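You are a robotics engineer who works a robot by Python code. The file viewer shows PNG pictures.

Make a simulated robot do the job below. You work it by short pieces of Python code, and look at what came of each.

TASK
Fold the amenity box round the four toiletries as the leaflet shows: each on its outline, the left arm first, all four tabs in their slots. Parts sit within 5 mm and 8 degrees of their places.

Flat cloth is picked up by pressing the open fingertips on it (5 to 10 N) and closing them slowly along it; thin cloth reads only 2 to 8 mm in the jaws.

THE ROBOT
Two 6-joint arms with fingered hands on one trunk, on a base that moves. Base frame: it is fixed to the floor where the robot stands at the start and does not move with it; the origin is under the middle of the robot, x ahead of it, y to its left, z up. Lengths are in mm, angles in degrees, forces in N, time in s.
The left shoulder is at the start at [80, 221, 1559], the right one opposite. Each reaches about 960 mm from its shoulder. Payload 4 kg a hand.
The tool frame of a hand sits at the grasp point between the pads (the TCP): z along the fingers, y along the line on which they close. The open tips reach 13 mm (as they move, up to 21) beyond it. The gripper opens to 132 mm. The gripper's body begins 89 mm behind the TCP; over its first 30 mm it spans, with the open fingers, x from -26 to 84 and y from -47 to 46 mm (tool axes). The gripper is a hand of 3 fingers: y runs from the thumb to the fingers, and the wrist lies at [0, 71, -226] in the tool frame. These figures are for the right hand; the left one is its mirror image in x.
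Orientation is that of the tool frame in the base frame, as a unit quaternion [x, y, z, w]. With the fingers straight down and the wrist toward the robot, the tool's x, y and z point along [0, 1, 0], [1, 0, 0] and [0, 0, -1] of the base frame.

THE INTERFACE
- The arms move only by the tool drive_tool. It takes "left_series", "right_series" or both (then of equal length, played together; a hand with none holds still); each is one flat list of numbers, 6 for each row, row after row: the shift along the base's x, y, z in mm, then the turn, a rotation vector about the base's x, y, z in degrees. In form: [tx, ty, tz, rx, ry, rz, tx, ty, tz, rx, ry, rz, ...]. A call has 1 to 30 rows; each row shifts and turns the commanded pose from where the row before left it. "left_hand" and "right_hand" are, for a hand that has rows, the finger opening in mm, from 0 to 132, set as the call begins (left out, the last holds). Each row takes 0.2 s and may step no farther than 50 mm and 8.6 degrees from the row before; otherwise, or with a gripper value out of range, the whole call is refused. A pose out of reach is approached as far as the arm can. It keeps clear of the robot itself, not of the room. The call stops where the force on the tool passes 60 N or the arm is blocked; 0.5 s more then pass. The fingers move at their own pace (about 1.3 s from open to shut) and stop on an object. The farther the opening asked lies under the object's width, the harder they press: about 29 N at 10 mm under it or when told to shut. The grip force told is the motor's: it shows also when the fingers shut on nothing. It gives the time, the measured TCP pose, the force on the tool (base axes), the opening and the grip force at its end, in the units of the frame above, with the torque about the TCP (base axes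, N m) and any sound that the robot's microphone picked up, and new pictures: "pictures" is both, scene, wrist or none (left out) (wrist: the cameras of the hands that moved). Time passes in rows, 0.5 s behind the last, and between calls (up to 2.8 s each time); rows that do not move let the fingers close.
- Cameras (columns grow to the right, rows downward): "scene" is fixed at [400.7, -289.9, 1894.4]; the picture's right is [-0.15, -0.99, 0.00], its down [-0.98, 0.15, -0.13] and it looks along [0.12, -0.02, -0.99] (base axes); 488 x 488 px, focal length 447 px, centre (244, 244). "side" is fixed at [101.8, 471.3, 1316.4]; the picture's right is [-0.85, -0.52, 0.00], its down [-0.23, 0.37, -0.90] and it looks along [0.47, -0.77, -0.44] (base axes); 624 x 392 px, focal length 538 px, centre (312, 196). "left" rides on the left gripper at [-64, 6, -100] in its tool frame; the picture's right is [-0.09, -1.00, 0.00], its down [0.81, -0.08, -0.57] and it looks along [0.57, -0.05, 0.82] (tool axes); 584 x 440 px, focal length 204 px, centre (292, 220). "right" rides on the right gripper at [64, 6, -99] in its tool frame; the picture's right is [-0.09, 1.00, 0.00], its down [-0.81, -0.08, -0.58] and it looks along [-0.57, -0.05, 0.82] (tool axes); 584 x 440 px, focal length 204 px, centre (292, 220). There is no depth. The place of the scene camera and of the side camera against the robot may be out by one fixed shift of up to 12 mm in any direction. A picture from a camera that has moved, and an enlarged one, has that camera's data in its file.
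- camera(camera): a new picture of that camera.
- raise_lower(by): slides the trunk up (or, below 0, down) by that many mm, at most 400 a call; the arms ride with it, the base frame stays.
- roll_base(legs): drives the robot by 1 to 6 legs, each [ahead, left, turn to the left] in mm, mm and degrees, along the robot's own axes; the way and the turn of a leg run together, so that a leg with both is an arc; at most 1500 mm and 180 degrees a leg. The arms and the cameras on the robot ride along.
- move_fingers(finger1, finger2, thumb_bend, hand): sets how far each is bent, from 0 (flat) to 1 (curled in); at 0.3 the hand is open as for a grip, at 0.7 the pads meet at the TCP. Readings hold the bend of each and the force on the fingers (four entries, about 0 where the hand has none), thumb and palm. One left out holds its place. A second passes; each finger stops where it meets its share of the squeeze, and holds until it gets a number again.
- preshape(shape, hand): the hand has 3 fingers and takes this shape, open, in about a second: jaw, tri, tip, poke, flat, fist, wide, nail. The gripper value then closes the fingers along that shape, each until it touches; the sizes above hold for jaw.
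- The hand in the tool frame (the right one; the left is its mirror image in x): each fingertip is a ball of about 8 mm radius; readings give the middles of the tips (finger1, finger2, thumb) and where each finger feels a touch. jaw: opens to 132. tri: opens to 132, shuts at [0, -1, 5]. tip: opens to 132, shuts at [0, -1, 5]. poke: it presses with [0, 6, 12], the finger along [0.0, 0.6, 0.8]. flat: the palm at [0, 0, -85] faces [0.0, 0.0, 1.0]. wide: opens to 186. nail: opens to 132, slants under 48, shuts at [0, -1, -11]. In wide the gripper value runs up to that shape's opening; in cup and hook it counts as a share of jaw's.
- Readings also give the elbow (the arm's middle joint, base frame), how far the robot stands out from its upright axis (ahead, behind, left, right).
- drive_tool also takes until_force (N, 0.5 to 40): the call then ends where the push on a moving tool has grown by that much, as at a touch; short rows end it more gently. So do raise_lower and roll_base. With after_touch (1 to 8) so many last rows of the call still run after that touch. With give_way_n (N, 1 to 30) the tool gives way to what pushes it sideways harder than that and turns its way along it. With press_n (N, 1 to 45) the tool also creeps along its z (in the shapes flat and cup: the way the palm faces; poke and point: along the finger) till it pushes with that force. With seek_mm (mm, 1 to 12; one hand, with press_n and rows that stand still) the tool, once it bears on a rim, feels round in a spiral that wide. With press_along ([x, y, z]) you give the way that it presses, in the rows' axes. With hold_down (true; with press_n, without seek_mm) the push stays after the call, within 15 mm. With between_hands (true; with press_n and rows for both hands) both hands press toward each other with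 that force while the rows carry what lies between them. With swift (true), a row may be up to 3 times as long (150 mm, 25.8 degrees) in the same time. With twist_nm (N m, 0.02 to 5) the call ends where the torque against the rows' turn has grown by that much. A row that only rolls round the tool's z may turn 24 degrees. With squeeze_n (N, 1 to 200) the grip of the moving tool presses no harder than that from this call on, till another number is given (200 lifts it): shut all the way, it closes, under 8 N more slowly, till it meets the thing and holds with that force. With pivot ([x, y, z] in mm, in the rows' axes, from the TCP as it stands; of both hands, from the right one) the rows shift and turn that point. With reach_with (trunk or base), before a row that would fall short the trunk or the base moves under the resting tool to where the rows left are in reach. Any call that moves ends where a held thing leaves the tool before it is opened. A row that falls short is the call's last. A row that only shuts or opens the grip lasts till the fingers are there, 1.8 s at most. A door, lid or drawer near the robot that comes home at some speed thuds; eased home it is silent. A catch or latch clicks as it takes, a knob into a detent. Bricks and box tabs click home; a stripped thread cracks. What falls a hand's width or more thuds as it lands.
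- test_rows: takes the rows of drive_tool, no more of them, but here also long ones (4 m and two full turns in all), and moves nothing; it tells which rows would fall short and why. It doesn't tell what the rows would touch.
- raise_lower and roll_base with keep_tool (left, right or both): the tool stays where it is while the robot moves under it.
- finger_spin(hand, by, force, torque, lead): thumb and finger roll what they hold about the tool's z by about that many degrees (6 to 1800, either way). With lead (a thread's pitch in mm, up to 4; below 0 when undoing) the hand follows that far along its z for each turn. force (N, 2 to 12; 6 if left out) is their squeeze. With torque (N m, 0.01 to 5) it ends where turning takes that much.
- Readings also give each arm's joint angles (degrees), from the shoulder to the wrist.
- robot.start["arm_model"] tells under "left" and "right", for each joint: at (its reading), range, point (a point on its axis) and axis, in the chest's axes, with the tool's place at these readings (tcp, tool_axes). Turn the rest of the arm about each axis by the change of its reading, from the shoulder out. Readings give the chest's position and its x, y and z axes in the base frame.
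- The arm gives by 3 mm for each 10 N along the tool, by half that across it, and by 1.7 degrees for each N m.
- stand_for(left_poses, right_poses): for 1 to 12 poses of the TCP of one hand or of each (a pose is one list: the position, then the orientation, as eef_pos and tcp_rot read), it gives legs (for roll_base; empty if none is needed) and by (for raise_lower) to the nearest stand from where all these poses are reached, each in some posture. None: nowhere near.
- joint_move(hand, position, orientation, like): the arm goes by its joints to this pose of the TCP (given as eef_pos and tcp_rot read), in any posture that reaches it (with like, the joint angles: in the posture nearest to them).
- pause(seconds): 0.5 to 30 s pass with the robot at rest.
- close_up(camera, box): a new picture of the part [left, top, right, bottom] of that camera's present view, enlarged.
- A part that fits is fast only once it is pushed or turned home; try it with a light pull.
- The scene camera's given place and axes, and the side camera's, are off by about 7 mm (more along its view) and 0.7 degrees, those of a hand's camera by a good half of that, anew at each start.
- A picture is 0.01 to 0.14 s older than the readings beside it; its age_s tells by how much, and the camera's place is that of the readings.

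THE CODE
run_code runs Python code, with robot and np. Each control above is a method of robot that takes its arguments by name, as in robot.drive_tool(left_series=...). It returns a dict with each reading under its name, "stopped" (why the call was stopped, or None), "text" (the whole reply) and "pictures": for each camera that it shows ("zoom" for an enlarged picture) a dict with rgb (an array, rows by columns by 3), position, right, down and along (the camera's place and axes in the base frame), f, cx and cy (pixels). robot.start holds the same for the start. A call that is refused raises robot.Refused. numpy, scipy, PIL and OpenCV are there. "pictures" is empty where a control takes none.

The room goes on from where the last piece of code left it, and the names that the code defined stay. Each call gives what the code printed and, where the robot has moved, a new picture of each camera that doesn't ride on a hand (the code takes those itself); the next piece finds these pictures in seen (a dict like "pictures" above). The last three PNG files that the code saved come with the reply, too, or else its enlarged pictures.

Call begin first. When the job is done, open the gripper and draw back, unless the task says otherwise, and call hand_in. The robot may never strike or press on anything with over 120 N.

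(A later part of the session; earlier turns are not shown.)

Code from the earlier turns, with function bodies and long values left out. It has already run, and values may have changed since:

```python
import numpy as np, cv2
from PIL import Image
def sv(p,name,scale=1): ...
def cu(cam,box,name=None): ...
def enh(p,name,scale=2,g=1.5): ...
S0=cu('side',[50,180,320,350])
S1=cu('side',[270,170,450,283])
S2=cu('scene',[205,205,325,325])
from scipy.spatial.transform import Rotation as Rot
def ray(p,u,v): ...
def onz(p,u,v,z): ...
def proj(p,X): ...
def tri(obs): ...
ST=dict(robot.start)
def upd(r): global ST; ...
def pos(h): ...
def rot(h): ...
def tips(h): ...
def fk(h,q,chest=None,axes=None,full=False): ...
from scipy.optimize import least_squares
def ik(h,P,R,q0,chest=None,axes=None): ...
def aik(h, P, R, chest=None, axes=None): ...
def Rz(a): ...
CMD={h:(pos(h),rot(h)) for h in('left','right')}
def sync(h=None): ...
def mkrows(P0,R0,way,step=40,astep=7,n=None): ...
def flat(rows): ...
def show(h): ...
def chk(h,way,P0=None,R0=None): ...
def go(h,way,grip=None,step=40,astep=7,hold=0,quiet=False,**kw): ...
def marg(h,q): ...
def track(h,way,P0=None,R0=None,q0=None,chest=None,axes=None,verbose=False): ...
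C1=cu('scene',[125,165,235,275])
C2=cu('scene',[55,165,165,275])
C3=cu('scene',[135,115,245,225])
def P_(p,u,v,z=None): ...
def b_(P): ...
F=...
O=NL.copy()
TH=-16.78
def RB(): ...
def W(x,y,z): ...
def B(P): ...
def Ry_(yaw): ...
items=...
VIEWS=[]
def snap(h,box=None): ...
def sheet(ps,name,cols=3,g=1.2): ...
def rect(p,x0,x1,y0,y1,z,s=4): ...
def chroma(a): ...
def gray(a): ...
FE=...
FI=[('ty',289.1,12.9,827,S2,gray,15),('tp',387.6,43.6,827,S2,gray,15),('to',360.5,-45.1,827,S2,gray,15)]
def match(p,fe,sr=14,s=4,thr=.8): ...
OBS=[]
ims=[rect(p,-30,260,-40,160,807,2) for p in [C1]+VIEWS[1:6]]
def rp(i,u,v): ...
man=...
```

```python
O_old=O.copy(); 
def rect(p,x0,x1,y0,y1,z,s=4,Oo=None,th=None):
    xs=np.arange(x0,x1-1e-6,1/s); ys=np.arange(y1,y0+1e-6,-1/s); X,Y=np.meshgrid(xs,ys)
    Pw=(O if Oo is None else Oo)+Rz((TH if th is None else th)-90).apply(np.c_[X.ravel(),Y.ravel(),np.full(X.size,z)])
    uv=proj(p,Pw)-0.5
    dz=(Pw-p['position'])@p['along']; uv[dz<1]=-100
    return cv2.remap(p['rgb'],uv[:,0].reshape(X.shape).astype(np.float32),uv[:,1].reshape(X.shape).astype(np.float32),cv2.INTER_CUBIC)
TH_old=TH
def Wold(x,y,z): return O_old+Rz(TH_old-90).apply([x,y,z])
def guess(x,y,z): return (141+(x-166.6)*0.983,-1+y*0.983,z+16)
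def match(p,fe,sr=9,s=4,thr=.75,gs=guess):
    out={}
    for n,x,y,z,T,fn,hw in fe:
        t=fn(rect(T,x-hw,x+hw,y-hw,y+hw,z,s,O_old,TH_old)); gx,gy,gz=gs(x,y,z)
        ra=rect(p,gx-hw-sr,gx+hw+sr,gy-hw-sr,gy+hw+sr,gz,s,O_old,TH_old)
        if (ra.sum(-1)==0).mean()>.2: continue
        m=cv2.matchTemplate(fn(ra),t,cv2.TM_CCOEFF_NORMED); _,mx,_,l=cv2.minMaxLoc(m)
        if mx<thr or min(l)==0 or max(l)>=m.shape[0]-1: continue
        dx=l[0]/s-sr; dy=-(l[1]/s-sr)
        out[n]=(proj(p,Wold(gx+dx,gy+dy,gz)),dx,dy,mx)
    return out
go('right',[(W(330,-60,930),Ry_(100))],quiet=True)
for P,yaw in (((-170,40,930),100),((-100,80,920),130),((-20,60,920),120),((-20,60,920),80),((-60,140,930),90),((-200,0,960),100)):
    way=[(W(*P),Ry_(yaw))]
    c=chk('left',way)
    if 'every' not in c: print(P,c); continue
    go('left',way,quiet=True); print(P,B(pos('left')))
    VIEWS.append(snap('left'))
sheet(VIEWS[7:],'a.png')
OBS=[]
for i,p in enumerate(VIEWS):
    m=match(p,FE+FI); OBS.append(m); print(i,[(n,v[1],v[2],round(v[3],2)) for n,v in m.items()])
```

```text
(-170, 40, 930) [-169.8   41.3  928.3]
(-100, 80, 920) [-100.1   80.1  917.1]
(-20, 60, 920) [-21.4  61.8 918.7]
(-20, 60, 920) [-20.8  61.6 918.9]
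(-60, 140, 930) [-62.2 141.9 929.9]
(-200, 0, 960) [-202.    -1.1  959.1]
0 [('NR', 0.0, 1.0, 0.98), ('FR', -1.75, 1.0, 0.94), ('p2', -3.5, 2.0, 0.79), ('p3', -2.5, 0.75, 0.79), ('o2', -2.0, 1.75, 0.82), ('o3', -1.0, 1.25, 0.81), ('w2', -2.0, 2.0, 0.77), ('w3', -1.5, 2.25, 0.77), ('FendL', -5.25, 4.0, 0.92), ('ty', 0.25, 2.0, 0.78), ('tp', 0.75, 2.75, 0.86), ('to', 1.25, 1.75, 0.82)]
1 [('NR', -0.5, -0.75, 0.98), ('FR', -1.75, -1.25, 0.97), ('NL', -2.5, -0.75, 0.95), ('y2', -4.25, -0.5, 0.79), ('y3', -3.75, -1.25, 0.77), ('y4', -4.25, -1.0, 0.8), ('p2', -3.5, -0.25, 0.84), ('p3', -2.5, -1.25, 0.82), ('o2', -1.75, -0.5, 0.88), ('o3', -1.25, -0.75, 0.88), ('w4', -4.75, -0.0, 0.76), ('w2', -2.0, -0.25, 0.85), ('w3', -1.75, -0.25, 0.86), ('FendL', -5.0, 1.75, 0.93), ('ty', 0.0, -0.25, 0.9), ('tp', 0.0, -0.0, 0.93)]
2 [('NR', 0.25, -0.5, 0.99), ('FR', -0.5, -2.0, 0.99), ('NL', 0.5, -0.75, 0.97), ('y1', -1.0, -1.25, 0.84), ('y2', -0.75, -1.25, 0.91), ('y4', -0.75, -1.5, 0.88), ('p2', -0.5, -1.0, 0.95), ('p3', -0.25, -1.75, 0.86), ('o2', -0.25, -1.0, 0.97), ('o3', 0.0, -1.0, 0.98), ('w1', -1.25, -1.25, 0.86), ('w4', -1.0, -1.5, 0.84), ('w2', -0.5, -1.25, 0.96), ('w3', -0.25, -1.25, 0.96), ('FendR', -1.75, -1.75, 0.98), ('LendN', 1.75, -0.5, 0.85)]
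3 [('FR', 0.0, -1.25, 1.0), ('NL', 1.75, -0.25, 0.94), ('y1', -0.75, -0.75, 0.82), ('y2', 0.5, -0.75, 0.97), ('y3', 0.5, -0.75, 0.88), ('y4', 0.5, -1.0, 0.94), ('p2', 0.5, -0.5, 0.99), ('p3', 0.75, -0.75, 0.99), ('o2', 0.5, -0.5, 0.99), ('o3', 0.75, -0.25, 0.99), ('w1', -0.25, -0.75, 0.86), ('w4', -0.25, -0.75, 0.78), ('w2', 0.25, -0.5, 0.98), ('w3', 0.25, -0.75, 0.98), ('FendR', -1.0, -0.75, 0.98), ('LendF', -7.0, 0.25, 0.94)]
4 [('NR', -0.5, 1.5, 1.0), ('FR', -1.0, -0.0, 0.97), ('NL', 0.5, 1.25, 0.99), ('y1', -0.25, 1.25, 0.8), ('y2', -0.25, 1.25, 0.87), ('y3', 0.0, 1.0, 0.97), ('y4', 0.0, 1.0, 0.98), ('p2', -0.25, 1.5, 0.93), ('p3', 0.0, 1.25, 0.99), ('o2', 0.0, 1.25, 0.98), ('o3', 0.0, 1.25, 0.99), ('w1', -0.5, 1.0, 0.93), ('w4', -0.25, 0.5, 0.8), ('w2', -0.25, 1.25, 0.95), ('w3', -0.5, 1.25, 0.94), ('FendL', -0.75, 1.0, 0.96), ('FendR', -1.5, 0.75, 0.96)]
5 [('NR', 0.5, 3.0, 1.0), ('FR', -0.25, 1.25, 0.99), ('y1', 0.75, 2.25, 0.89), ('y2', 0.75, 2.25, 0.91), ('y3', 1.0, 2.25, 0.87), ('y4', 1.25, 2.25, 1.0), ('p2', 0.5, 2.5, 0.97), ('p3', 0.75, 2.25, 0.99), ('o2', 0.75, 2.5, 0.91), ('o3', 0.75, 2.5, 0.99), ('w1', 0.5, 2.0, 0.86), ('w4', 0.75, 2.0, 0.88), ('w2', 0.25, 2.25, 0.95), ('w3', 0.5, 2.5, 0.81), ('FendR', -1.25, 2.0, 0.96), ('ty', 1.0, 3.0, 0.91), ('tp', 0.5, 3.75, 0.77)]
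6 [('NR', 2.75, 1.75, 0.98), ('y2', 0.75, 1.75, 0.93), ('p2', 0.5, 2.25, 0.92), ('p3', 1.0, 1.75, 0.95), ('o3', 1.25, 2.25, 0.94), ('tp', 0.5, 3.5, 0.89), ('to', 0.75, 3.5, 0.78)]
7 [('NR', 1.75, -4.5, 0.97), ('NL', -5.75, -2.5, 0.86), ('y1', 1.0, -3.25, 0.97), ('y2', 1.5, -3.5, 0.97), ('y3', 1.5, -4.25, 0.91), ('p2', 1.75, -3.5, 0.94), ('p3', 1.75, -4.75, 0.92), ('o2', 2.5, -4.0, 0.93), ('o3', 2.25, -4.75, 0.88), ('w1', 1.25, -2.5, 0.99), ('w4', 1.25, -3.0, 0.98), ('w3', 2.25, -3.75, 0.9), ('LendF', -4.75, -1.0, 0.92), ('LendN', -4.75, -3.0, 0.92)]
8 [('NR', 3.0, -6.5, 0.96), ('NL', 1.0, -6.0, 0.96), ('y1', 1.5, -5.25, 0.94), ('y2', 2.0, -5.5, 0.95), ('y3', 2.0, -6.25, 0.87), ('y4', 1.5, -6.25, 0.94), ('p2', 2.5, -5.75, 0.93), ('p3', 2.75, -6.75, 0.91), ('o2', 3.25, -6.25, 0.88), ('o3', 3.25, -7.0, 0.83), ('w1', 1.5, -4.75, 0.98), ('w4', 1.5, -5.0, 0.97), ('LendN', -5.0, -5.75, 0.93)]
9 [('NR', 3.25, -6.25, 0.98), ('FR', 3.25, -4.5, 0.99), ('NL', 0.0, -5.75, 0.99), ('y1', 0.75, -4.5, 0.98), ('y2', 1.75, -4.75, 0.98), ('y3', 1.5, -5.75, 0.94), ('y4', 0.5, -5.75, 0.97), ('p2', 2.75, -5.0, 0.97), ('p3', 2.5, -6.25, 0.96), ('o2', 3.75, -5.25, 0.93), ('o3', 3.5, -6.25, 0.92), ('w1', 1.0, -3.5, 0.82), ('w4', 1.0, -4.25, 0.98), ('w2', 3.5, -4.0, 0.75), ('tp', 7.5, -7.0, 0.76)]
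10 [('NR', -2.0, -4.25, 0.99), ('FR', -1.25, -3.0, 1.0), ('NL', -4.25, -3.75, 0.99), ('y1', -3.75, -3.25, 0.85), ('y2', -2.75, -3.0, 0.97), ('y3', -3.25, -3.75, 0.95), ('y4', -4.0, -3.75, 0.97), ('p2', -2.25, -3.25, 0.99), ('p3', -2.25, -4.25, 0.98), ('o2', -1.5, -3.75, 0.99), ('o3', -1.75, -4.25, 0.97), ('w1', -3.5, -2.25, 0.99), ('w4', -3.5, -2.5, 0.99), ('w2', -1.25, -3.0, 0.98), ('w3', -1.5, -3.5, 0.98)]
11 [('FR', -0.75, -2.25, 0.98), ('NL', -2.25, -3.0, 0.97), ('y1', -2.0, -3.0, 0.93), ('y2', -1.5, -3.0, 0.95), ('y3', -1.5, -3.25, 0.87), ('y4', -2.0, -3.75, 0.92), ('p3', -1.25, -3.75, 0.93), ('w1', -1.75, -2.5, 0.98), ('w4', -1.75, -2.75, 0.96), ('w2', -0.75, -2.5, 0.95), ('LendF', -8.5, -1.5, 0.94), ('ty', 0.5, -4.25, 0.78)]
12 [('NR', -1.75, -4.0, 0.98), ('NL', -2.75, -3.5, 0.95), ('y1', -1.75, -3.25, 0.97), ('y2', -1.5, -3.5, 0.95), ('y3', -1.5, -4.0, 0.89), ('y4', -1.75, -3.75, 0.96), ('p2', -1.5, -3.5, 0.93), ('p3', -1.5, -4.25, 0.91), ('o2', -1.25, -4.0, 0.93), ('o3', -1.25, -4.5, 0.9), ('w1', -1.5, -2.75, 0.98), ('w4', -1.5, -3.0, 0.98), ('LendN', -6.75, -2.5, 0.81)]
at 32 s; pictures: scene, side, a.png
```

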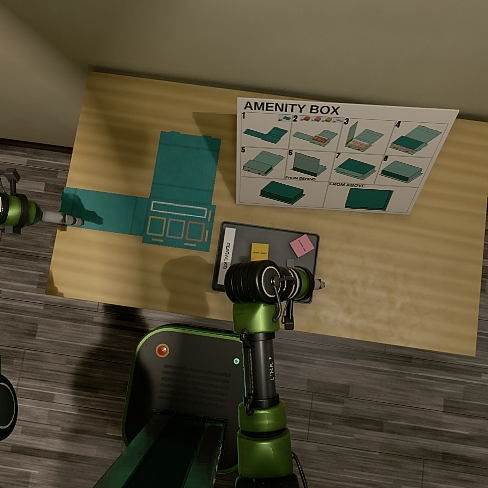

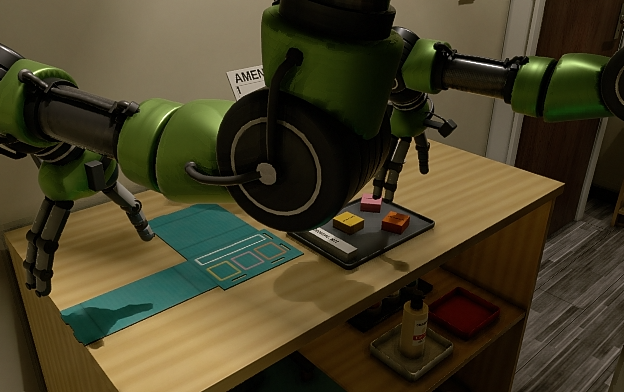

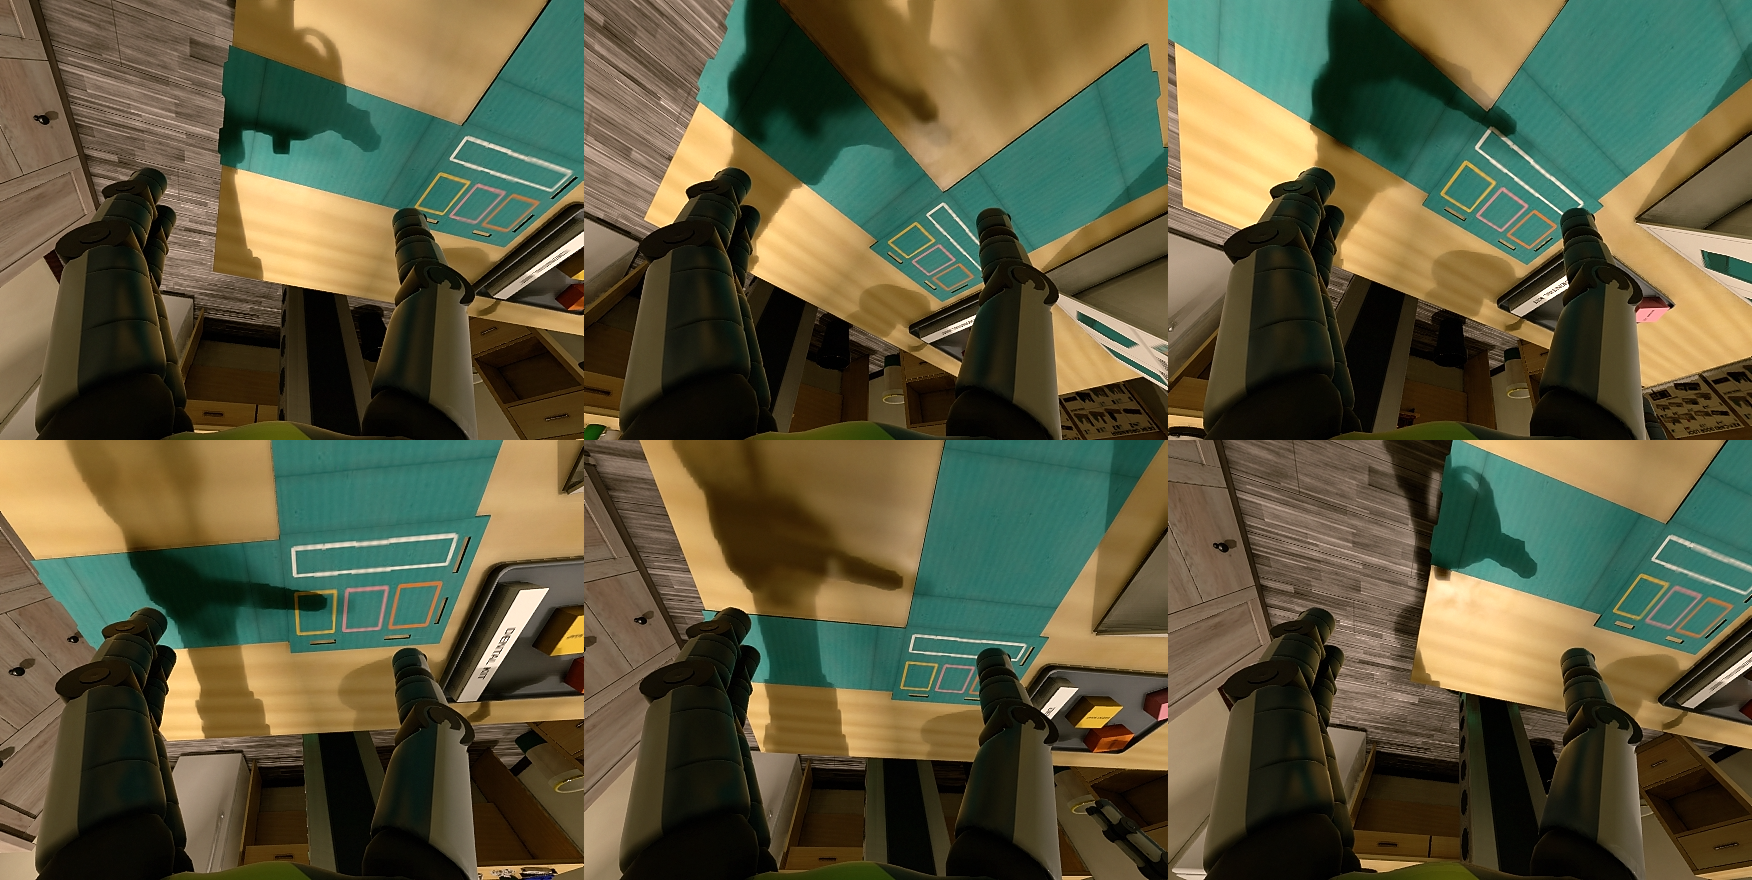

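```python
def side_match(p,fe): return match(p,fe,sr=14,gs=lambda x,y,z:(x+3,y+5,z))
SO=side_match(S0,FE); SO1=side_match(S1,FI); print({k:v[1:] for k,v in SO.items()},{k:v[1:] for k,v in SO1.items()})
CAL={k:np.zeros(6) for k in('left','right','scene','side')}
def fixp(p,c):
    q=dict(p); A=np.c_[p['right'],p['down'],p['along']].astype(float)
    u,_,vt=np.linalg.svd(A); A=u@vt
    q['position']=np.array(p['position'],float)+A@c[:3]; A2=A@Rot.from_rotvec(c[3:],degrees=True).as_matrix()
    q['right'],q['down'],q['along']=A2.T
    return q
names=[f[0] for f in FE+FI]; nb=len(FE)
obs=[]
for i,m in enumerate(OBS):
    for n,v in m.items():
        if v[3]>.8 or n[0]=='t': obs.append((i,VIEWS[i]['cam'],VIEWS[i],names.index(n),v[0],1.0 if n[0] in 'ypowt' else 2.0))
for f in FE+FI: obs.append((-1,'scene',f[4],names.index(f[0]),proj(f[4],Wold(*f[1:4])),1.0))
for n,v in SO.items(): obs.append((-1,'side',S0,names.index(n),v[0],2.0))
for n,v in SO1.items(): obs.append((-1,'side',S1,names.index(n),v[0],3.0))
cams=['left','right','scene','side']
X0=np.array([Wold(*guess(*f[1:4])) for f in FE+FI])
nv=len(VIEWS)
def unpack(x):
    c={k:x[6*i:6*i+6] for i,k in enumerate(cams)}; j=x[24:24+6*nv].reshape(nv,6); o=24+6*nv
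    xy=x[o:o+2*len(X0)].reshape(-1,2); z=np.r_[np.full(nb,x[-2]),np.full(len(FI),x[-1])]
    return c,j,np.c_[xy,z]
def resid(x):
    c,j,X=unpack(x); r=[]; cache={}
    for i,cam,p,k,uv,sg in obs:
        if id(p) not in cache: cache[id(p)]=fixp(p,c[cam]+(j[i] if i>=0 else 0))
        r.append((proj(cache[id(p)],X[k])-uv)/(sg*0.4))
    r=[np.concatenate(r)]
    for k in cams: r.append(c[k]/(np.array([2.5,2.5,2.5,.3,.3,.3]) if k in('left','right') else np.array([10,10,12,.6,.6,.6])))
    r.append((j/np.array([.5,.5,.5,.08,.08,.08])).ravel())
    return np.concatenate(r)
x0=np.r_[np.zeros(24+6*nv),X0[:,:2].ravel(),823,843]
s=least_squares(resid,x0,loss='soft_l1',x_scale='jac',max_nfev=40)
c,j,X=unpack(s.x); np.set_printoptions(precision=2)
print(s.cost,len(obs),c); print(j)
for n,P in zip(names,X): print(n,B(P))
cov=np.linalg.inv(s.jac.T@s.jac); print(np.sqrt(np.diag(cov))[:24],np.sqrt(np.diag(cov))[-4:])
```

```text
{'NR': (-11.5, 2.0, 0.9728292226791382), 'FR': (-10.25, 3.5, 0.9855256676673889), 'NL': (-12.0, 4.0, 0.9775113463401794), 'y1': (-10.25, 6.5, 0.9712569713592529), 'y2': (-10.25, 6.25, 0.9777041077613831), 'y3': (-10.5, 5.5, 0.9679118990898132), 'y4': (-10.5, 5.75, 0.981619119644165), 'p2': (-10.25, 5.5, 0.9800111651420593), 'p3': (-10.5, 4.5, 0.9796171188354492), 'o2': (-10.25, 4.5, 0.9632102847099304), 'o3': (-10.75, 4.0, 0.9687713384628296), 'w1': (-10.0, 7.25, 0.9809143543243408), 'w4': (-10.0, 6.75, 0.9815383553504944), 'w2': (-9.75, 5.0, 0.9341992735862732), 'w3': (-10.25, 4.75, 0.9623530507087708), 'FendL': (-9.25, 10.5, 0.979836642742157), 'FendR': (-8.5, 7.25, 0.9762343168258667), 'LendF': (-12.5, 11.25, 0.8800448179244995)} {'ty': (-9.75, 3.0, 0.8462242484092712), 'tp': (-11.0, 1.5, 0.8514487147331238), 'to': (-11.5, 1.5, 0.9060618877410889)}
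51.49481788936928 217 {'left': array([ 2.66, -3.74,  0.7 , -0.08,  0.52, -0.06]), 'right': array([-2.05,  0.43, -1.94,  0.31, -0.16,  0.15]), 'scene': array([-7.91, -5.03,  0.28, -0.01, -0.84, -0.  ]), 'side': array([-7.9 , -5.  , -6.73,  0.08,  0.06, -0.65])}
[[ 0.55 -0.16  0.4   0.03  0.02  0.02]
 [-0.32 -0.35  0.55  0.05 -0.05 -0.01]
 [-0.06 -0.3  -0.52  0.   -0.    0.01]
 [ 0.1   0.65  0.47 -0.01 -0.01  0.02]
 [ 0.26  0.34 -0.08 -0.05  0.02 -0.01]
 [-0.19  0.32 -0.26 -0.03  0.01 -0.01]
 [-0.31 -0.25 -0.71  0.03 -0.01  0.  ]
 [-0.55 -0.03  0.47 -0.01 -0.07 -0.04]
 [ 0.29  0.08 -0.1  -0.    0.03 -0.01]
 [-0.23 -0.52  0.2   0.04 -0.02 -0.02]
 [ 0.48 -0.67 -0.68  0.05  0.06 -0.01]
 [-0.46  0.42 -0.11 -0.05 -0.01  0.04]
 [ 0.67  0.38  0.11 -0.03  0.02  0.03]]
NR [143.78  -0.16 823.37]
FR [143.43 115.42 823.37]
NL [-21.17  -0.13 823.37]
y1 [-11.35  65.98 823.37]
y2 [ 25.37  65.96 823.37]
y3 [ 25.38  23.44 823.37]
y4 [-11.24  23.45 823.37]
p2 [ 73.78  66.03 823.37]
p3 [ 73.86  23.25 823.37]
o2 [121.41  65.89 823.37]
o3 [121.44  23.42 823.37]
w1 [-11.36 103.52 823.37]
w4 [-11.27  82.73 823.37]
w2 [121.28 104.4  823.37]
w3 [121.27  82.63 823.37]
FendL [-21.25 284.44 823.37]
FendR [131.3  284.52 823.37]
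LendF [-234.04  110.84  823.37]
LendN [-234.37   15.16  823.37]
ty [264.9   12.44 844.3 ]
tp [361.66  42.8  844.3 ]
to [335.15 -44.43 844.3 ]
[0.8  1.51 1.78 0.12 0.11 0.1  0.56 1.32 1.8  0.1  0.09 0.1  4.01 4.87
 3.03 0.26 0.21 0.11 2.87 3.01 2.36 0.13 0.17 0.1 ] [0.63 0.68 2.22 2.23]
at 32 s; pictures: none, as the robot has not moved
```

```python
CAL={k:c[k].copy() for k in cams}
O=Wold(-21.2,-0.13,0); ZB=823.4
def cam(h,box=None):
    p=snap(h,box); q=fixp(p,CAL[h]); q['raw']=p; return q
r=upd(robot.raise_lower(by=-55,keep_tool='both')); print(r['stopped'],ST['chest position']); sync(); show('left');show('right')
way=[(W(90,-70,900),Ry_(120))]; print(chk('right',way))
go('right',way,grip=40)
r=go('right',[(W(90,-70,850),None)])
r=go('right',[(W(90,-70,825),None)],step=2,until_force=3)
print(r['text']); print(B(pos('right')),tips('right'))
```

```text
None [98.4, -30.3, 1505.4]
left pos [636.  129.1 959.6] F [-0.6, -0.7, -0.1] gap 131.9 gf 0.1 q [22.4, 4.7, 0.0, 100.3, 41.6, -109.3, 90.5]
right pos [ 425.5 -364.2  929.3] F [-0.1, 0.6, 0.0] gap 132.0 gf 0.2 q [-11.5, -8.6, 0.0, 109.4, -40.7, -99.1, -95.9]
every row is in reach
right pos [ 490.4 -111.1  901.7] F [-0.3, -1.0, -0.4] gap 36.5 gf 0.0 q [-48.3, 6.6, 0.0, 87.9, -39.3, -105.1, -78.3]
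right pos [ 491.9 -108.6  849.3] F [0.1, -0.4, -0.8] gap 38.4 gf 0.2 q [-48.2, 7.9, 0.0, 77.8, -38.1, -98.2, -72.7]
["stopped in row 11 (right hand): the force on the tool changed by as much as was asked; the commanded pose now lies on the row's line, as far along as the tool got"]
STOPPED stopped in row 11 (right hand): the force on the tool changed by as much as was asked; the commanded pose now lies on the row's line, as far along as the tool got
right pos [ 493.  -109.1  834.2] F [0.5, -1.5, -0.6] gap 38.9 gf 0.1 q [-48.1, 8.4, 0.0, 74.6, -37.9, -96.0, -71.1]
clock: 39.2
left_eef_pos: [636.4, 129.6, 958.7]
left_tcp_rot: [0.058, 0.998, 0.0, -0.002]
left_force: [0.2, -0.5, -0.7]
left_ft_torque: [0.0, 0.01, 0.02]
left_finger_gap: 131.9
left_grasp_force: 0.1
left_shape: jaw
left_bend: [0.3, 0.3, 0.3]
left_finger forces: [0.0, 0.0, 0.0, 0.1, 0.1, 0.0]
left_fingertips: [[-11.8, 73.4, 4.6], [11.8, 73.8, 4.8], [-0.2, -75.2, 3.5]]
left_joint angles: [22.4, 4.7, 0.0, 100.1, 41.6, -109.3, 90.4]
left_elbow: [304.8, 168.5, 1136.7]
right_eef_pos: [493.0, -109.1, 834.2]
right_tcp_rot: [-0.113, 0.994, 0.002, 0.002]
right_force: [0.5, -1.5, -0.6]
right_ft_torque: [-0.02, -0.01, -0.03]
right_finger_gap: 38.9
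right_grasp_force: 0.1
right_shape: jaw
right_bend: [0.58, 0.58, 0.58]
right_finger forces: [0.0, 0.1, 0.1, 0.1, 0.0, 0.0]
right_fingertips: [[12.4, 28.4, 5.4], [-12.4, 28.1, 6.1], [0.3, -28.3, 4.1]]
right_joint angles: [-48.1, 8.4, 0.0, 74.6, -37.9, -96.0, -71.1]
right_elbow: [187.8, -218.0, 1141.3]
right joints allow a turn about the tool's z of: [40.0, -90.0]
trunk travel left (down, up): [-759.0, 81.0]
robot x, y, heading: [97.4, -28.9, -16.6]
stands out: [561.0, 290.0, 438.0, 321.0]
chest position: [99.7, -27.5, 1506.7]
chest axes: [[0.9576, -0.288, -0.0021], [0.288, 0.9576, -0.001], [0.0023, 0.0003, 1.0]]
stopped in row 11 (right hand): the force on the tool changed by as much as was asked; the commanded pose now lies on the row's line, as far along as the tool got
[ 88.96 -69.   834.2 ] [[ 474.56  -84.18  828.85]
 [ 498.8   -78.91  828.25]
 [ 499.07 -136.73  830.  ]]
at 39 s; pictures: scene, side
```

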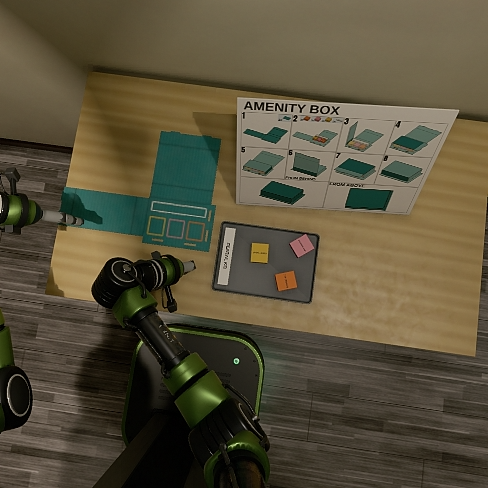

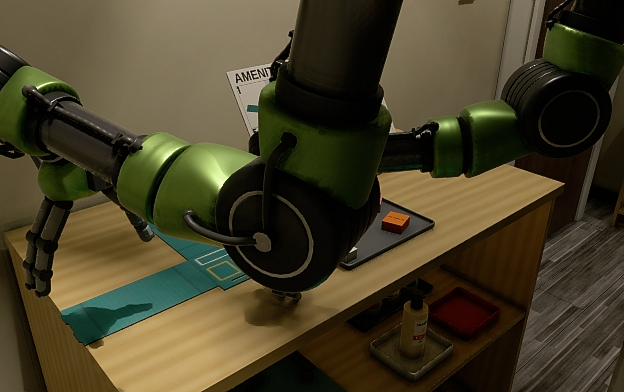

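```python
for i in range(4):
    r=upd(robot.drive_tool(right_series=[0,0,-0.7,0,0,0]+[0]*18)); print(pos('right'),tips('right')[:,2],r['right_force'],r['right_finger forces'],[l for l in r['text'].split('\n') if 'mean' in l or 'touch' in l])
sync('right'); go('right',[(W(90,-70,890),Ry_(120))])
```

```text
[ 492.7 -109.3  834.1] [828.55 828.15 829.9 ] [-0.3, -0.4, 1.0] [1.2, 0.1, 0.0, 0.1, 0.0, 0.1] ['left_mean force: [0.02, -0.03, -0.1]', 'right_mean force: [-0.49, 0.42, 1.41]', 'right_touch: [[13.0, 28.7, 14.5], -, -]']
[ 492.5 -108.9  833.8] [829.03 829.22 829.67] [1.0, 0.0, 3.9] [2.2, 0.4, 0.0, 0.0, 1.5, 0.0] ['left_mean force: [0.25, 0.45, 0.25]', 'right_mean force: [1.16, 0.32, 3.14]', 'right_touch: [[14.4, 27.2, 14.3], [-7.0, 27.2, 15.2], [3.3, -31.6, 15.8]]']
[ 492.4 -108.4  834.3] [829.59 829.69 830.16] [0.6, -0.2, 8.0] [3.4, 0.9, 0.0, 0.1, 2.8, 0.0] ['left_mean force: [0.07, -0.1, -0.1]', 'right_mean force: [-0.37, -0.12, 6.34]', 'right_touch: [[12.7, 28.6, 13.7], [-9.4, 27.9, 15.1], [2.6, -31.6, 13.4]]']
[ 492.4 -108.4  834.3] [829.62 829.67 830.15] [-0.9, -0.3, 6.4] [3.1, 0.7, 0.1, 0.0, 2.8, 0.1] ['left_mean force: [0.07, -0.23, 0.34]', 'right_mean force: [-0.97, -0.27, 6.93]', 'right_touch: [[13.1, 28.2, 14.1], [-9.5, 27.7, 15.4], [1.6, -31.8, 14.2]]']
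right pos [ 491.7 -108.9  889.6] F [-0.4, 0.3, 0.9] gap 39.9 gf 0.1 q [-48.2, 6.8, 0.0, 85.8, -38.9, -103.3, -77.4]
at 44 s; pictures: scene, side
```

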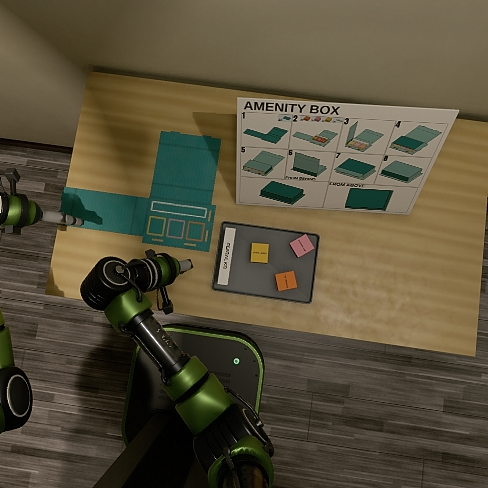

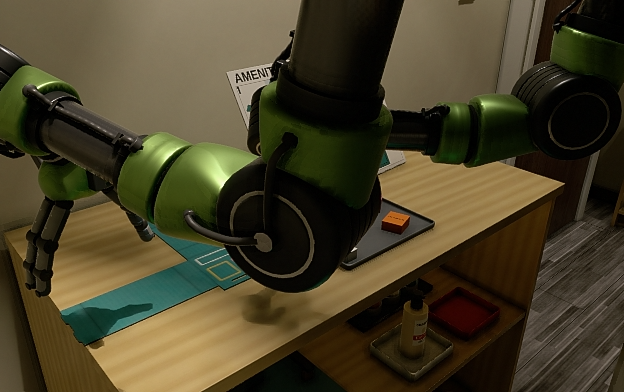

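```python
ZB=823.1; ZTAB=820.0
def fx(p,k): return fixp(p,CAL[k])
G={}
for k,v in F.items(): G[k]=B(P_(fx(v[0],'scene'),v[1],v[2],ZB))[:2]
print({k:np.round(v,1).tolist() for k,v in G.items()})
TGT={n:np.mean([G[n[0]+str(i)] for i in(1,2,3,4)],0) for n in('yellow','pink','orange','white')}; print(TGT)
IT={}
for k,v in items.items():
    Q=np.array([B(P_(fx(S2,'scene'),*u,844)) for u in v]); e=np.roll(Q,-1,0)-Q; IT[k]=Q.mean(0)
    print(k,Q.mean(0),np.linalg.norm(e,axis=1),np.degrees(np.arctan2(e[:,1],e[:,0])))
print('tray',[B(P_(fx(S2,'scene'),*u,832))[:2] for u in [(130,160),(57,660),(160,131),(910,230),(933,262),(868,785),(845,804),(80,697)]])
print('heights',[ (B(tri([(fx(S2,'scene'),a[0]/2,a[1]/2),(fx(S1,'side'),b[0]/2,b[1]/2)])[0])) for a,b in [((102,642),(540,580)),((169,183),(181,372)),((371,460),(557,391)),((599,700),(912,388))]])
f1=fx(S1,'side')
for a,b in (((557,391),(556,452)),((912,388),(907,448)),((540,580),(538,642))):
    T=onz(f1,a[0]/2,a[1]/2,844); zs=np.arange(815,830,.1); e=[abs(proj(f1,[T[0],T[1],z])[1]-b[1]/2) for z in zs]; print('bottom',zs[np.argmin(e)])
ox,oy=IT['orange'][:2]; tx,ty=TGT['orange']
way=[(W(ox,oy,890),Ry_(109.5)),(W(ox,oy,840),None),(W(ox,oy,880),None),(W(tx,ty,880),Ry_(90)),(W(tx,ty,860),Ry_(0)),(W(tx,ty,840),None),(W(tx,ty,870),None)]
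print(track('right',way),chk('right',way))
```

```text
{'NR': [164.9, -0.0], 'FR': [164.6, 115.8], 'FL': [-0.7, 114.2], 'larm far root': [-0.8, 111.1], 'larm near root': [-0.5, 15.5], 'farm R root': [153.2, 115.9], 'slotR1 a': [150.6, 102.0], 'slotR1 b': [155.6, 102.1], 'slotR1 c': [155.5, 74.7], 'slotR1 d': [150.8, 74.6], 'slotR2 a': [150.6, 52.2], 'slotR2 b': [155.3, 52.3], 'slotR2 c': [155.4, 24.4], 'slotR2 d': [150.7, 24.3], 'slotN1 a': [22.3, 14.2], 'slotN1 b': [50.1, 14.2], 'slotN1 c': [50.4, 9.2], 'slotN1 d': [22.3, 9.2], 'slotN2 a': [102.2, 14.2], 'slotN2 b': [130.2, 14.2], 'slotN2 c': [130.4, 9.3], 'slotN2 d': [102.5, 9.2], 'y1': [8.5, 67.8], 'y2': [47.9, 67.9], 'y3': [47.9, 22.5], 'y4': [8.1, 22.5], 'p1': [56.4, 67.7], 'p2': [95.9, 67.9], 'p3': [96.2, 22.5], 'p4': [56.2, 22.5], 'o1': [104.6, 67.7], 'o2': [144.3, 67.8], 'o3': [144.6, 22.6], 'o4': [104.5, 22.6], 'w1': [8.1, 105.5], 'w2': [143.7, 106.4], 'w3': [144.2, 81.6], 'w4': [8.2, 81.1], 'Lc2 far': [-31.7, 110.8], 'Lc2 near': [-31.4, 15.3], 'Lc3 far': [-184.1, 110.7], 'Lc3 near': [-183.9, 15.1], 'Lend far': [-212.9, 111.0], 'Lend near': [-213.2, 15.3], 'Ltab1a': [-216.3, 99.4], 'Ltab1b': [-216.3, 77.3], 'Ltab2a': [-216.2, 49.1], 'Ltab2b': [-216.4, 27.0], 'tabl edge1': [-209.7, 112.1], 'tabl edge2': [-210.5, 14.2], 'Fc2 L': [-0.3, 149.7], 'Fc2 R': [152.7, 149.6], 'Fc3 L': [-0.1, 251.9], 'Fc3 R': [152.5, 252.5], 'Fend L': [-0.1, 284.7], 'Fend R': [152.6, 284.8], 'Ftab1a': [25.2, 287.8], 'Ftab1b': [46.9, 287.8], 'Ftab2a': [105.2, 287.8], 'Ftab2b': [127.1, 287.8], 'Froot L': [0.6, 114.3], 'leaflet': [212.7, 125.2]}
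{'yellow': array([28.12, 45.19]), 'pink': array([76.18, 45.16]), 'orange': array([124.52,  45.18]), 'white': array([76.06, 93.64])}
yellow [286.08  12.69 844.  ] [39.68 44.77 39.78 44.54] [   3.72  -86.41 -176.61   93.46]
pink [382.78  42.89 844.  ] [44.95 39.2  44.86 38.72] [  38.61  -52.28 -142.    127.85]
orange [356.34 -44.32 844.  ] [44.29 39.57 44.24 38.93] [  20.05  -70.6  -160.78  109.47]
white [209.82  -5.86 844.  ] [ 23.89 135.71  23.59 135.22] [   1.52  -89.98 -179.66   90.15]
tray [array([184.38,  68.65]), array([184.96, -80.36]), array([191.92,  78.5 ]), array([415.35,  79.69]), array([423.18,  71.17]), array([422.84, -83.12]), array([416.93, -89.45]), array([193.2 , -90.02])]
heights [array([198.14, -73.7 , 843.69]), array([197.9 ,  61.37, 844.72]), array([267.53, -10.71, 844.34]), array([341.88, -69.93, 843.54])]
bottom 825.4000000000024
bottom 825.7000000000024
bottom 826.3000000000026
((-0.6, 5, 35), array([ -23.17,   31.23,    0.  ,   46.4 ,   16.27, -114.38,   24.96])) every row is in reach
at 44 s; pictures: scene, side
```

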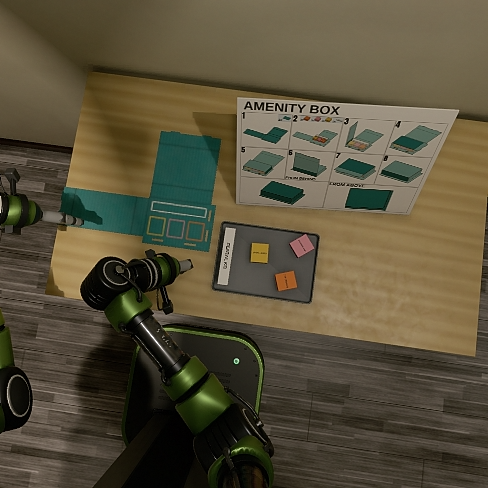

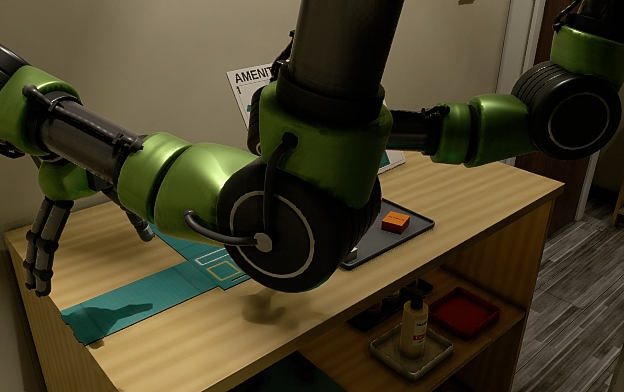

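```python
r=upd(robot.raise_lower(by=20,keep_tool='both')); sync()
def fine(h,P=None,R=None,tol=0.6,n=2,**kw):
    P=CMD[h][0] if P is None else np.array(P,float); R=CMD[h][1] if R is None else R
    for i in range(n):
        d=P-pos(h); dv=(R*rot(h).inv()).as_rotvec(degrees=True)
        if np.linalg.norm(d)<tol and np.linalg.norm(dv)<.4: break
        upd(robot.drive_tool(**{h+'_series':flat([list(d)+list(dv),[0]*6])},**kw))
    CMD[h]=(P,R)
def overlay(p,polys,name=None,scale=2,g=1.3,pts=()):
    a=cv2.resize(np.clip(p['rgb']*float(g),0,255).astype(np.uint8),None,fx=scale,fy=scale,interpolation=cv2.INTER_CUBIC)
    for poly in polys:
        uv=proj(p,np.array(poly))*scale-0.5
        cv2.polylines(a,[np.round(uv*16).astype(np.int32)],True,(255,0,255),1,cv2.LINE_AA,4)
    for P in pts:
        uv=proj(p,np.array(P))*scale-.5; cv2.circle(a,tuple(int(v) for v in np.round(uv*16)),40,(255,0,0),1,cv2.LINE_AA,4)
    if name: Image.fromarray(a).save(name)
    return {'rgb':a}
def rectpoly(c,w,l,yaw,z):
    R=Rz(yaw); return [W(*(np.array([c[0],c[1],z])+R.apply([sx*w/2,sy*l/2,0]))) for sx,sy in((-1,-1),(1,-1),(1,1),(-1,1))]
go('right',[(W(ox,oy,890),Ry_(109.5)),(W(ox,oy,868),None)],grip=64); fine('right')
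print(B(pos('right')))
p=cam('right',[142,80,442,306]); overlay(p,[rectpoly((ox,oy),39.5,44.5,109.5,844)],'a.png',pts=tips('right'))
```

```text
right pos [ 437.3 -370.4  869.9] F [-1.0, 0.4, -0.5] gap 63.6 gf 0.0 q [-10.2, -8.2, 0.0, 95.7, -39.9, -82.0, -95.2]
[356.01 -45.39 866.8 ]
at 49 s; pictures: scene, side, a.png
```

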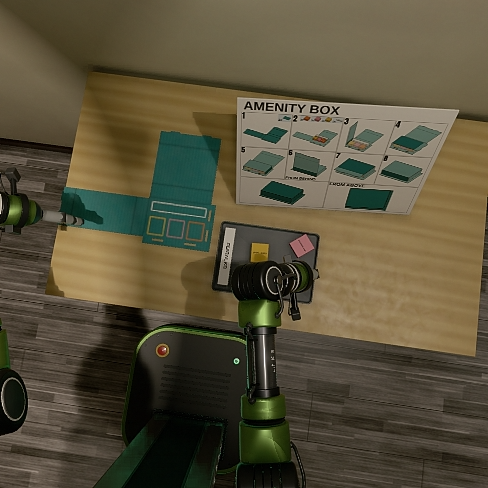

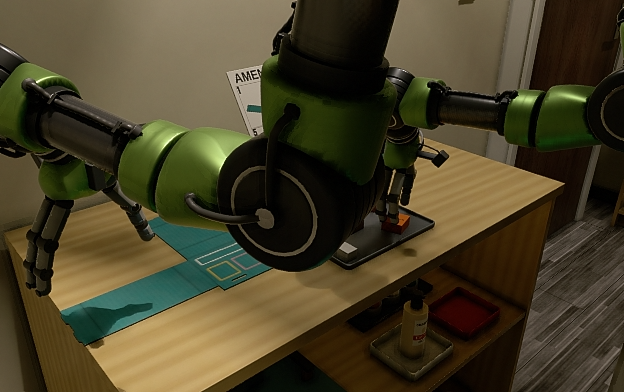

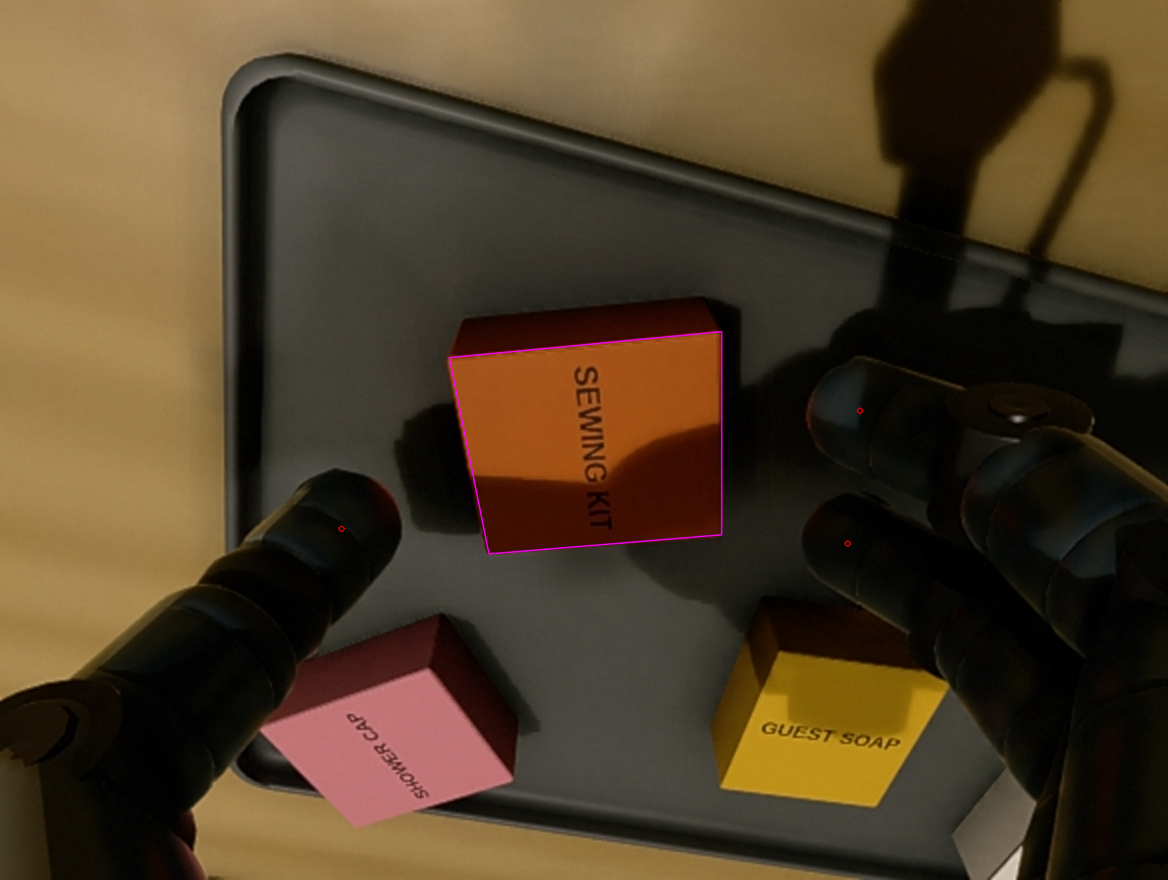

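```python
go('right',[(W(ox,oy,842),None)],step=10,hold=2); fine('right',tol=0.9); print(B(pos('right')))
r=go('right',[],grip=25,hold=5,squeeze_n=8)
print(ST['right_fingertips'],ST['right_finger forces'])
ZG=pos('right')[2]; print(B(pos('right')))
go('right',[(W(ox,oy,880),None)],step=10,hold=1)
p=cam('right',[142,80,442,306]); overlay(p,[rectpoly(B(pos('right')),39.5,44.5,109.5,844+pos('right')[2]-ZG)],'a.png',pts=tips('right'))
```

```text
right pos [ 439.5 -372.   839.9] F [-0.7, 0.5, -0.5] gap 63.6 gf 0.0 q [-10.0, -6.6, 0.0, 89.3, -40.2, -78.7, -92.7]
[357.58 -43.67 841.  ]
right pos [ 439.7 -372.3  840. ] F [0.5, -0.8, 0.3] gap 40.9 gf 8.3 q [-10.0, -7.2, 0.0, 90.0, -40.4, -77.7, -92.5]
[[12.4, 28.9, 4.7], [-12.3, 29.2, 5.3], [0.5, -27.8, 4.1]] [4.0, 3.8, 0.1, 0.1, 8.0, 0.2]
[356.34 -44.04 840.  ]
right pos [ 440.3 -371.5  877.7] F [0.4, 0.0, -0.8] gap 40.9 gf 7.7 q [-10.1, -8.3, 0.0, 97.4, -39.7, -82.6, -96.6]
at 54 s; pictures: scene, side, a.png
```

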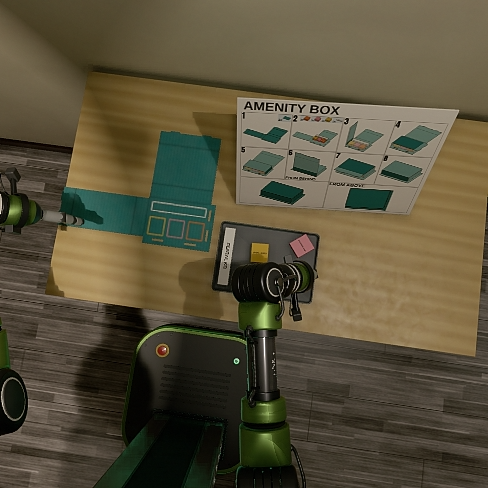

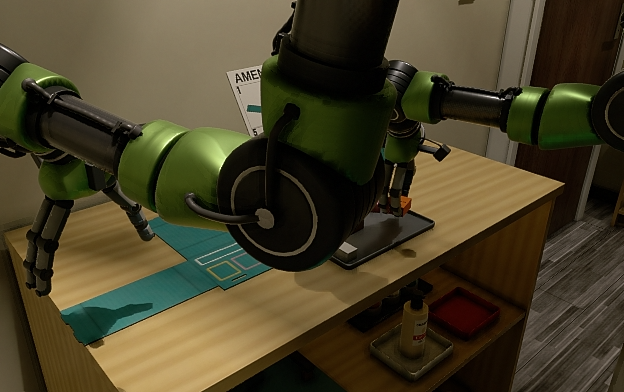

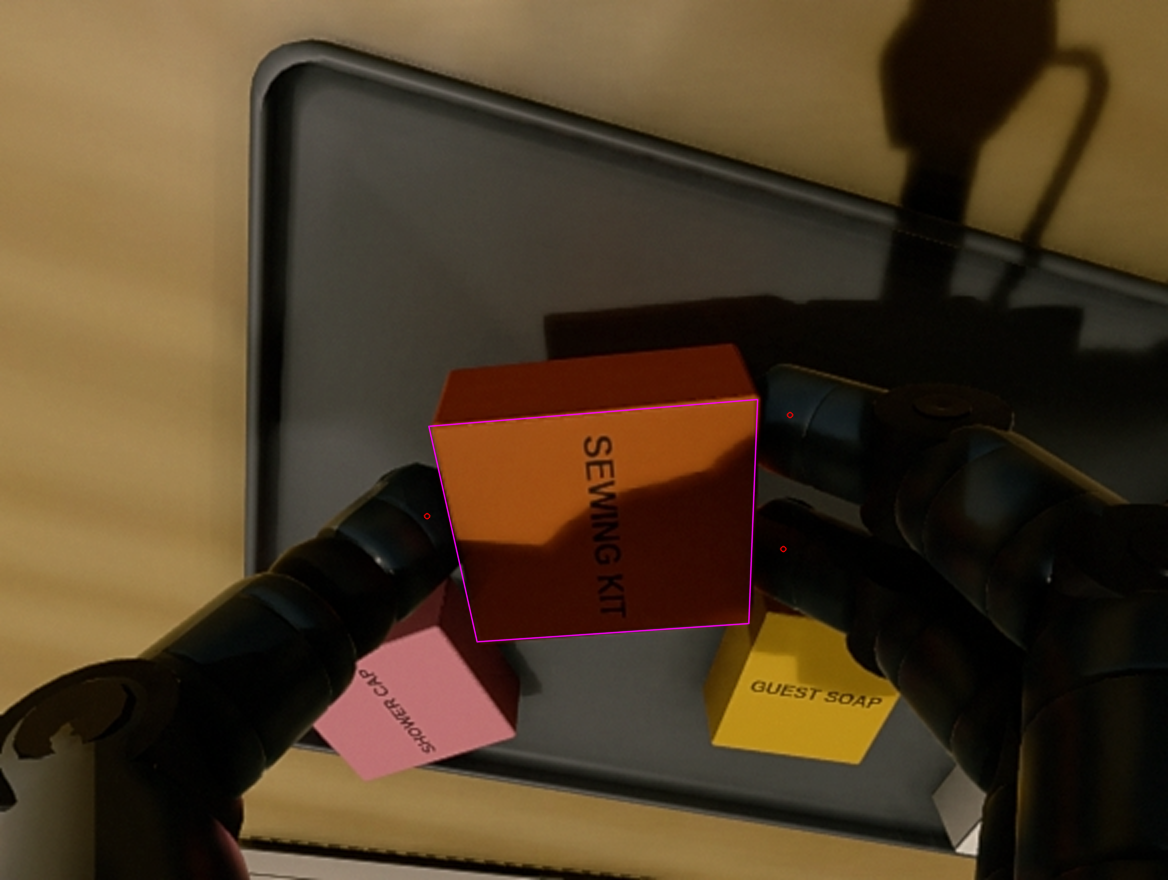

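```python
way=[(W(tx,ty,880),Ry_(90)),(W(tx,ty,860),Ry_(0)),(W(tx,ty,848),None)]
print(track('right',way),chk('right',way))
go('right',way,step=25,hold=3); fine('right',tol=0.8); print(B(pos('right')))
def outl(n): return [W(*G[n[0]+str(i)],ZB) for i in(1,2,3,4)]
p=cam('right',[142,80,442,306]); overlay(p,[rectpoly(B(pos('right')),39.5,44.5,0,844+pos('right')[2]-ZG)]+[outl(n) for n in('o','p','w')],'a.png',pts=tips('right'),g=1.8)
```

```text
((4.8, 5, 19), array([ -23.31,   38.03,    0.  ,   26.84,   15.19, -102.07,   21.48])) every row is in reach
right pos [ 594.2 -176.3  848.3] F [0.0, -0.5, -0.1] gap 40.9 gf 7.6 q [-23.8, 37.3, 0.0, 28.4, 15.1, -102.9, 22.3]
[125.4   44.98 848.1 ]
at 61 s; pictures: scene, side, a.png
```

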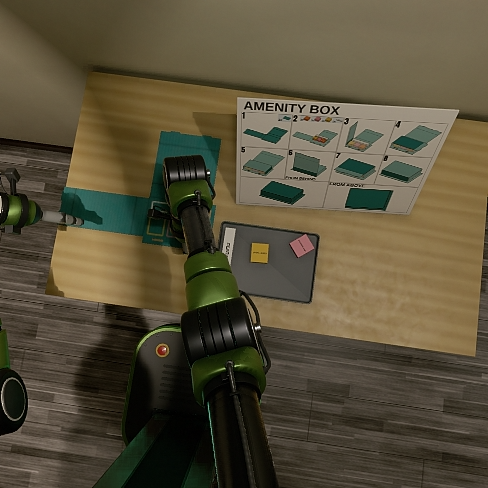

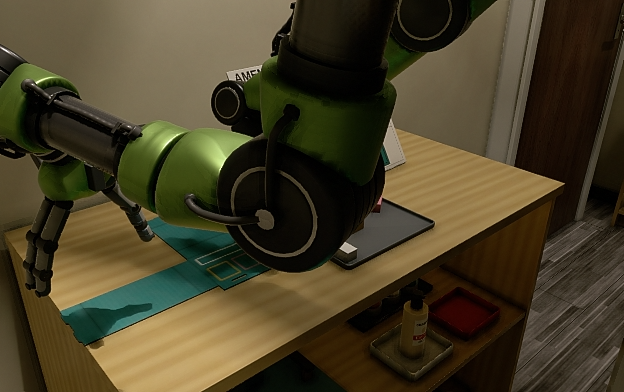

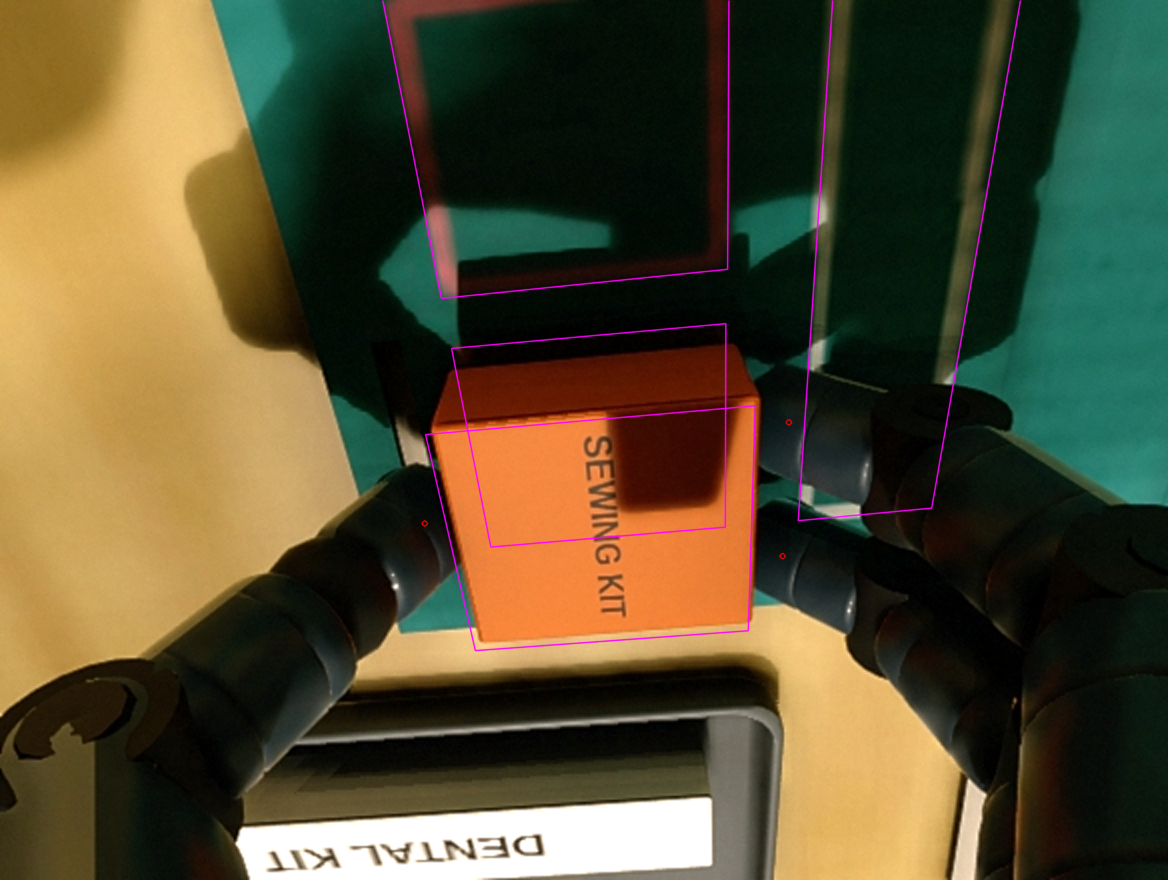

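```python
go('right',[(W(tx,ty,834),None)],step=1.5,until_force=2.5); print(B(pos('right')))
go('right',[],grip=62,hold=4)
P=B(pos('right'))
go('right',[(W(P[0],P[1],868),None)],step=10,hold=1)
p=cam('right',[142,80,442,306]); overlay(p,[rectpoly(TGT['orange'],39.5,44.5,0,843)]+[outl(n) for n in('p','w')],'a.png',g=1.8)
px,py=IT['pink'][:2]
way=[(W(tx,ty,880),Ry_(40)),(W(250,0,895),Ry_(100)),(W(px,py,890),Ry_(128.2)),(W(px,py,868),None)]
print(track('right',way),chk('right',way))
```

```text
["stopped in row 8 (right hand): the force on the tool changed by as much as was asked; the commanded pose now lies on the row's line, as far along as the tool got"]
STOPPED stopped in row 8 (right hand): the force on the tool changed by as much as was asked; the commanded pose now lies on the row's line, as far along as the tool got
right pos [ 592.3 -177.6  839.6] F [-0.5, 0.2, -0.8] gap 40.9 gf 8.1 q [-23.7, 39.5, 0.0, 22.5, 15.1, -98.9, 21.0]
[125.87  45.85 839.6 ]
right pos [ 592.1 -177.7  839.1] F [1.1, -0.4, 0.4] gap 61.0 gf 0.0 q [-23.7, 39.7, 0.0, 21.9, 15.0, -98.6, 20.9]
right pos [ 591.2 -177.9  869.6] F [0.0, 0.7, 0.1] gap 61.0 gf 0.1 q [-23.6, 32.8, 0.0, 40.3, 15.8, -109.6, 24.0]
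((-0.7, 5, 10), array([  -2.1 ,    2.29,    0.  ,   84.14,  -34.9 ,  -64.81, -116.94])) right hand would fall short: row 2 (row 2: joint 5 at its end (1 is at the shoulder); short by 116.0 mm and 52.0 degrees; another posture of the arm reaches the last pose; with reach_with the robot looks for a place from which the rows are in reach)
at 66 s; pictures: scene, side, a.png
```

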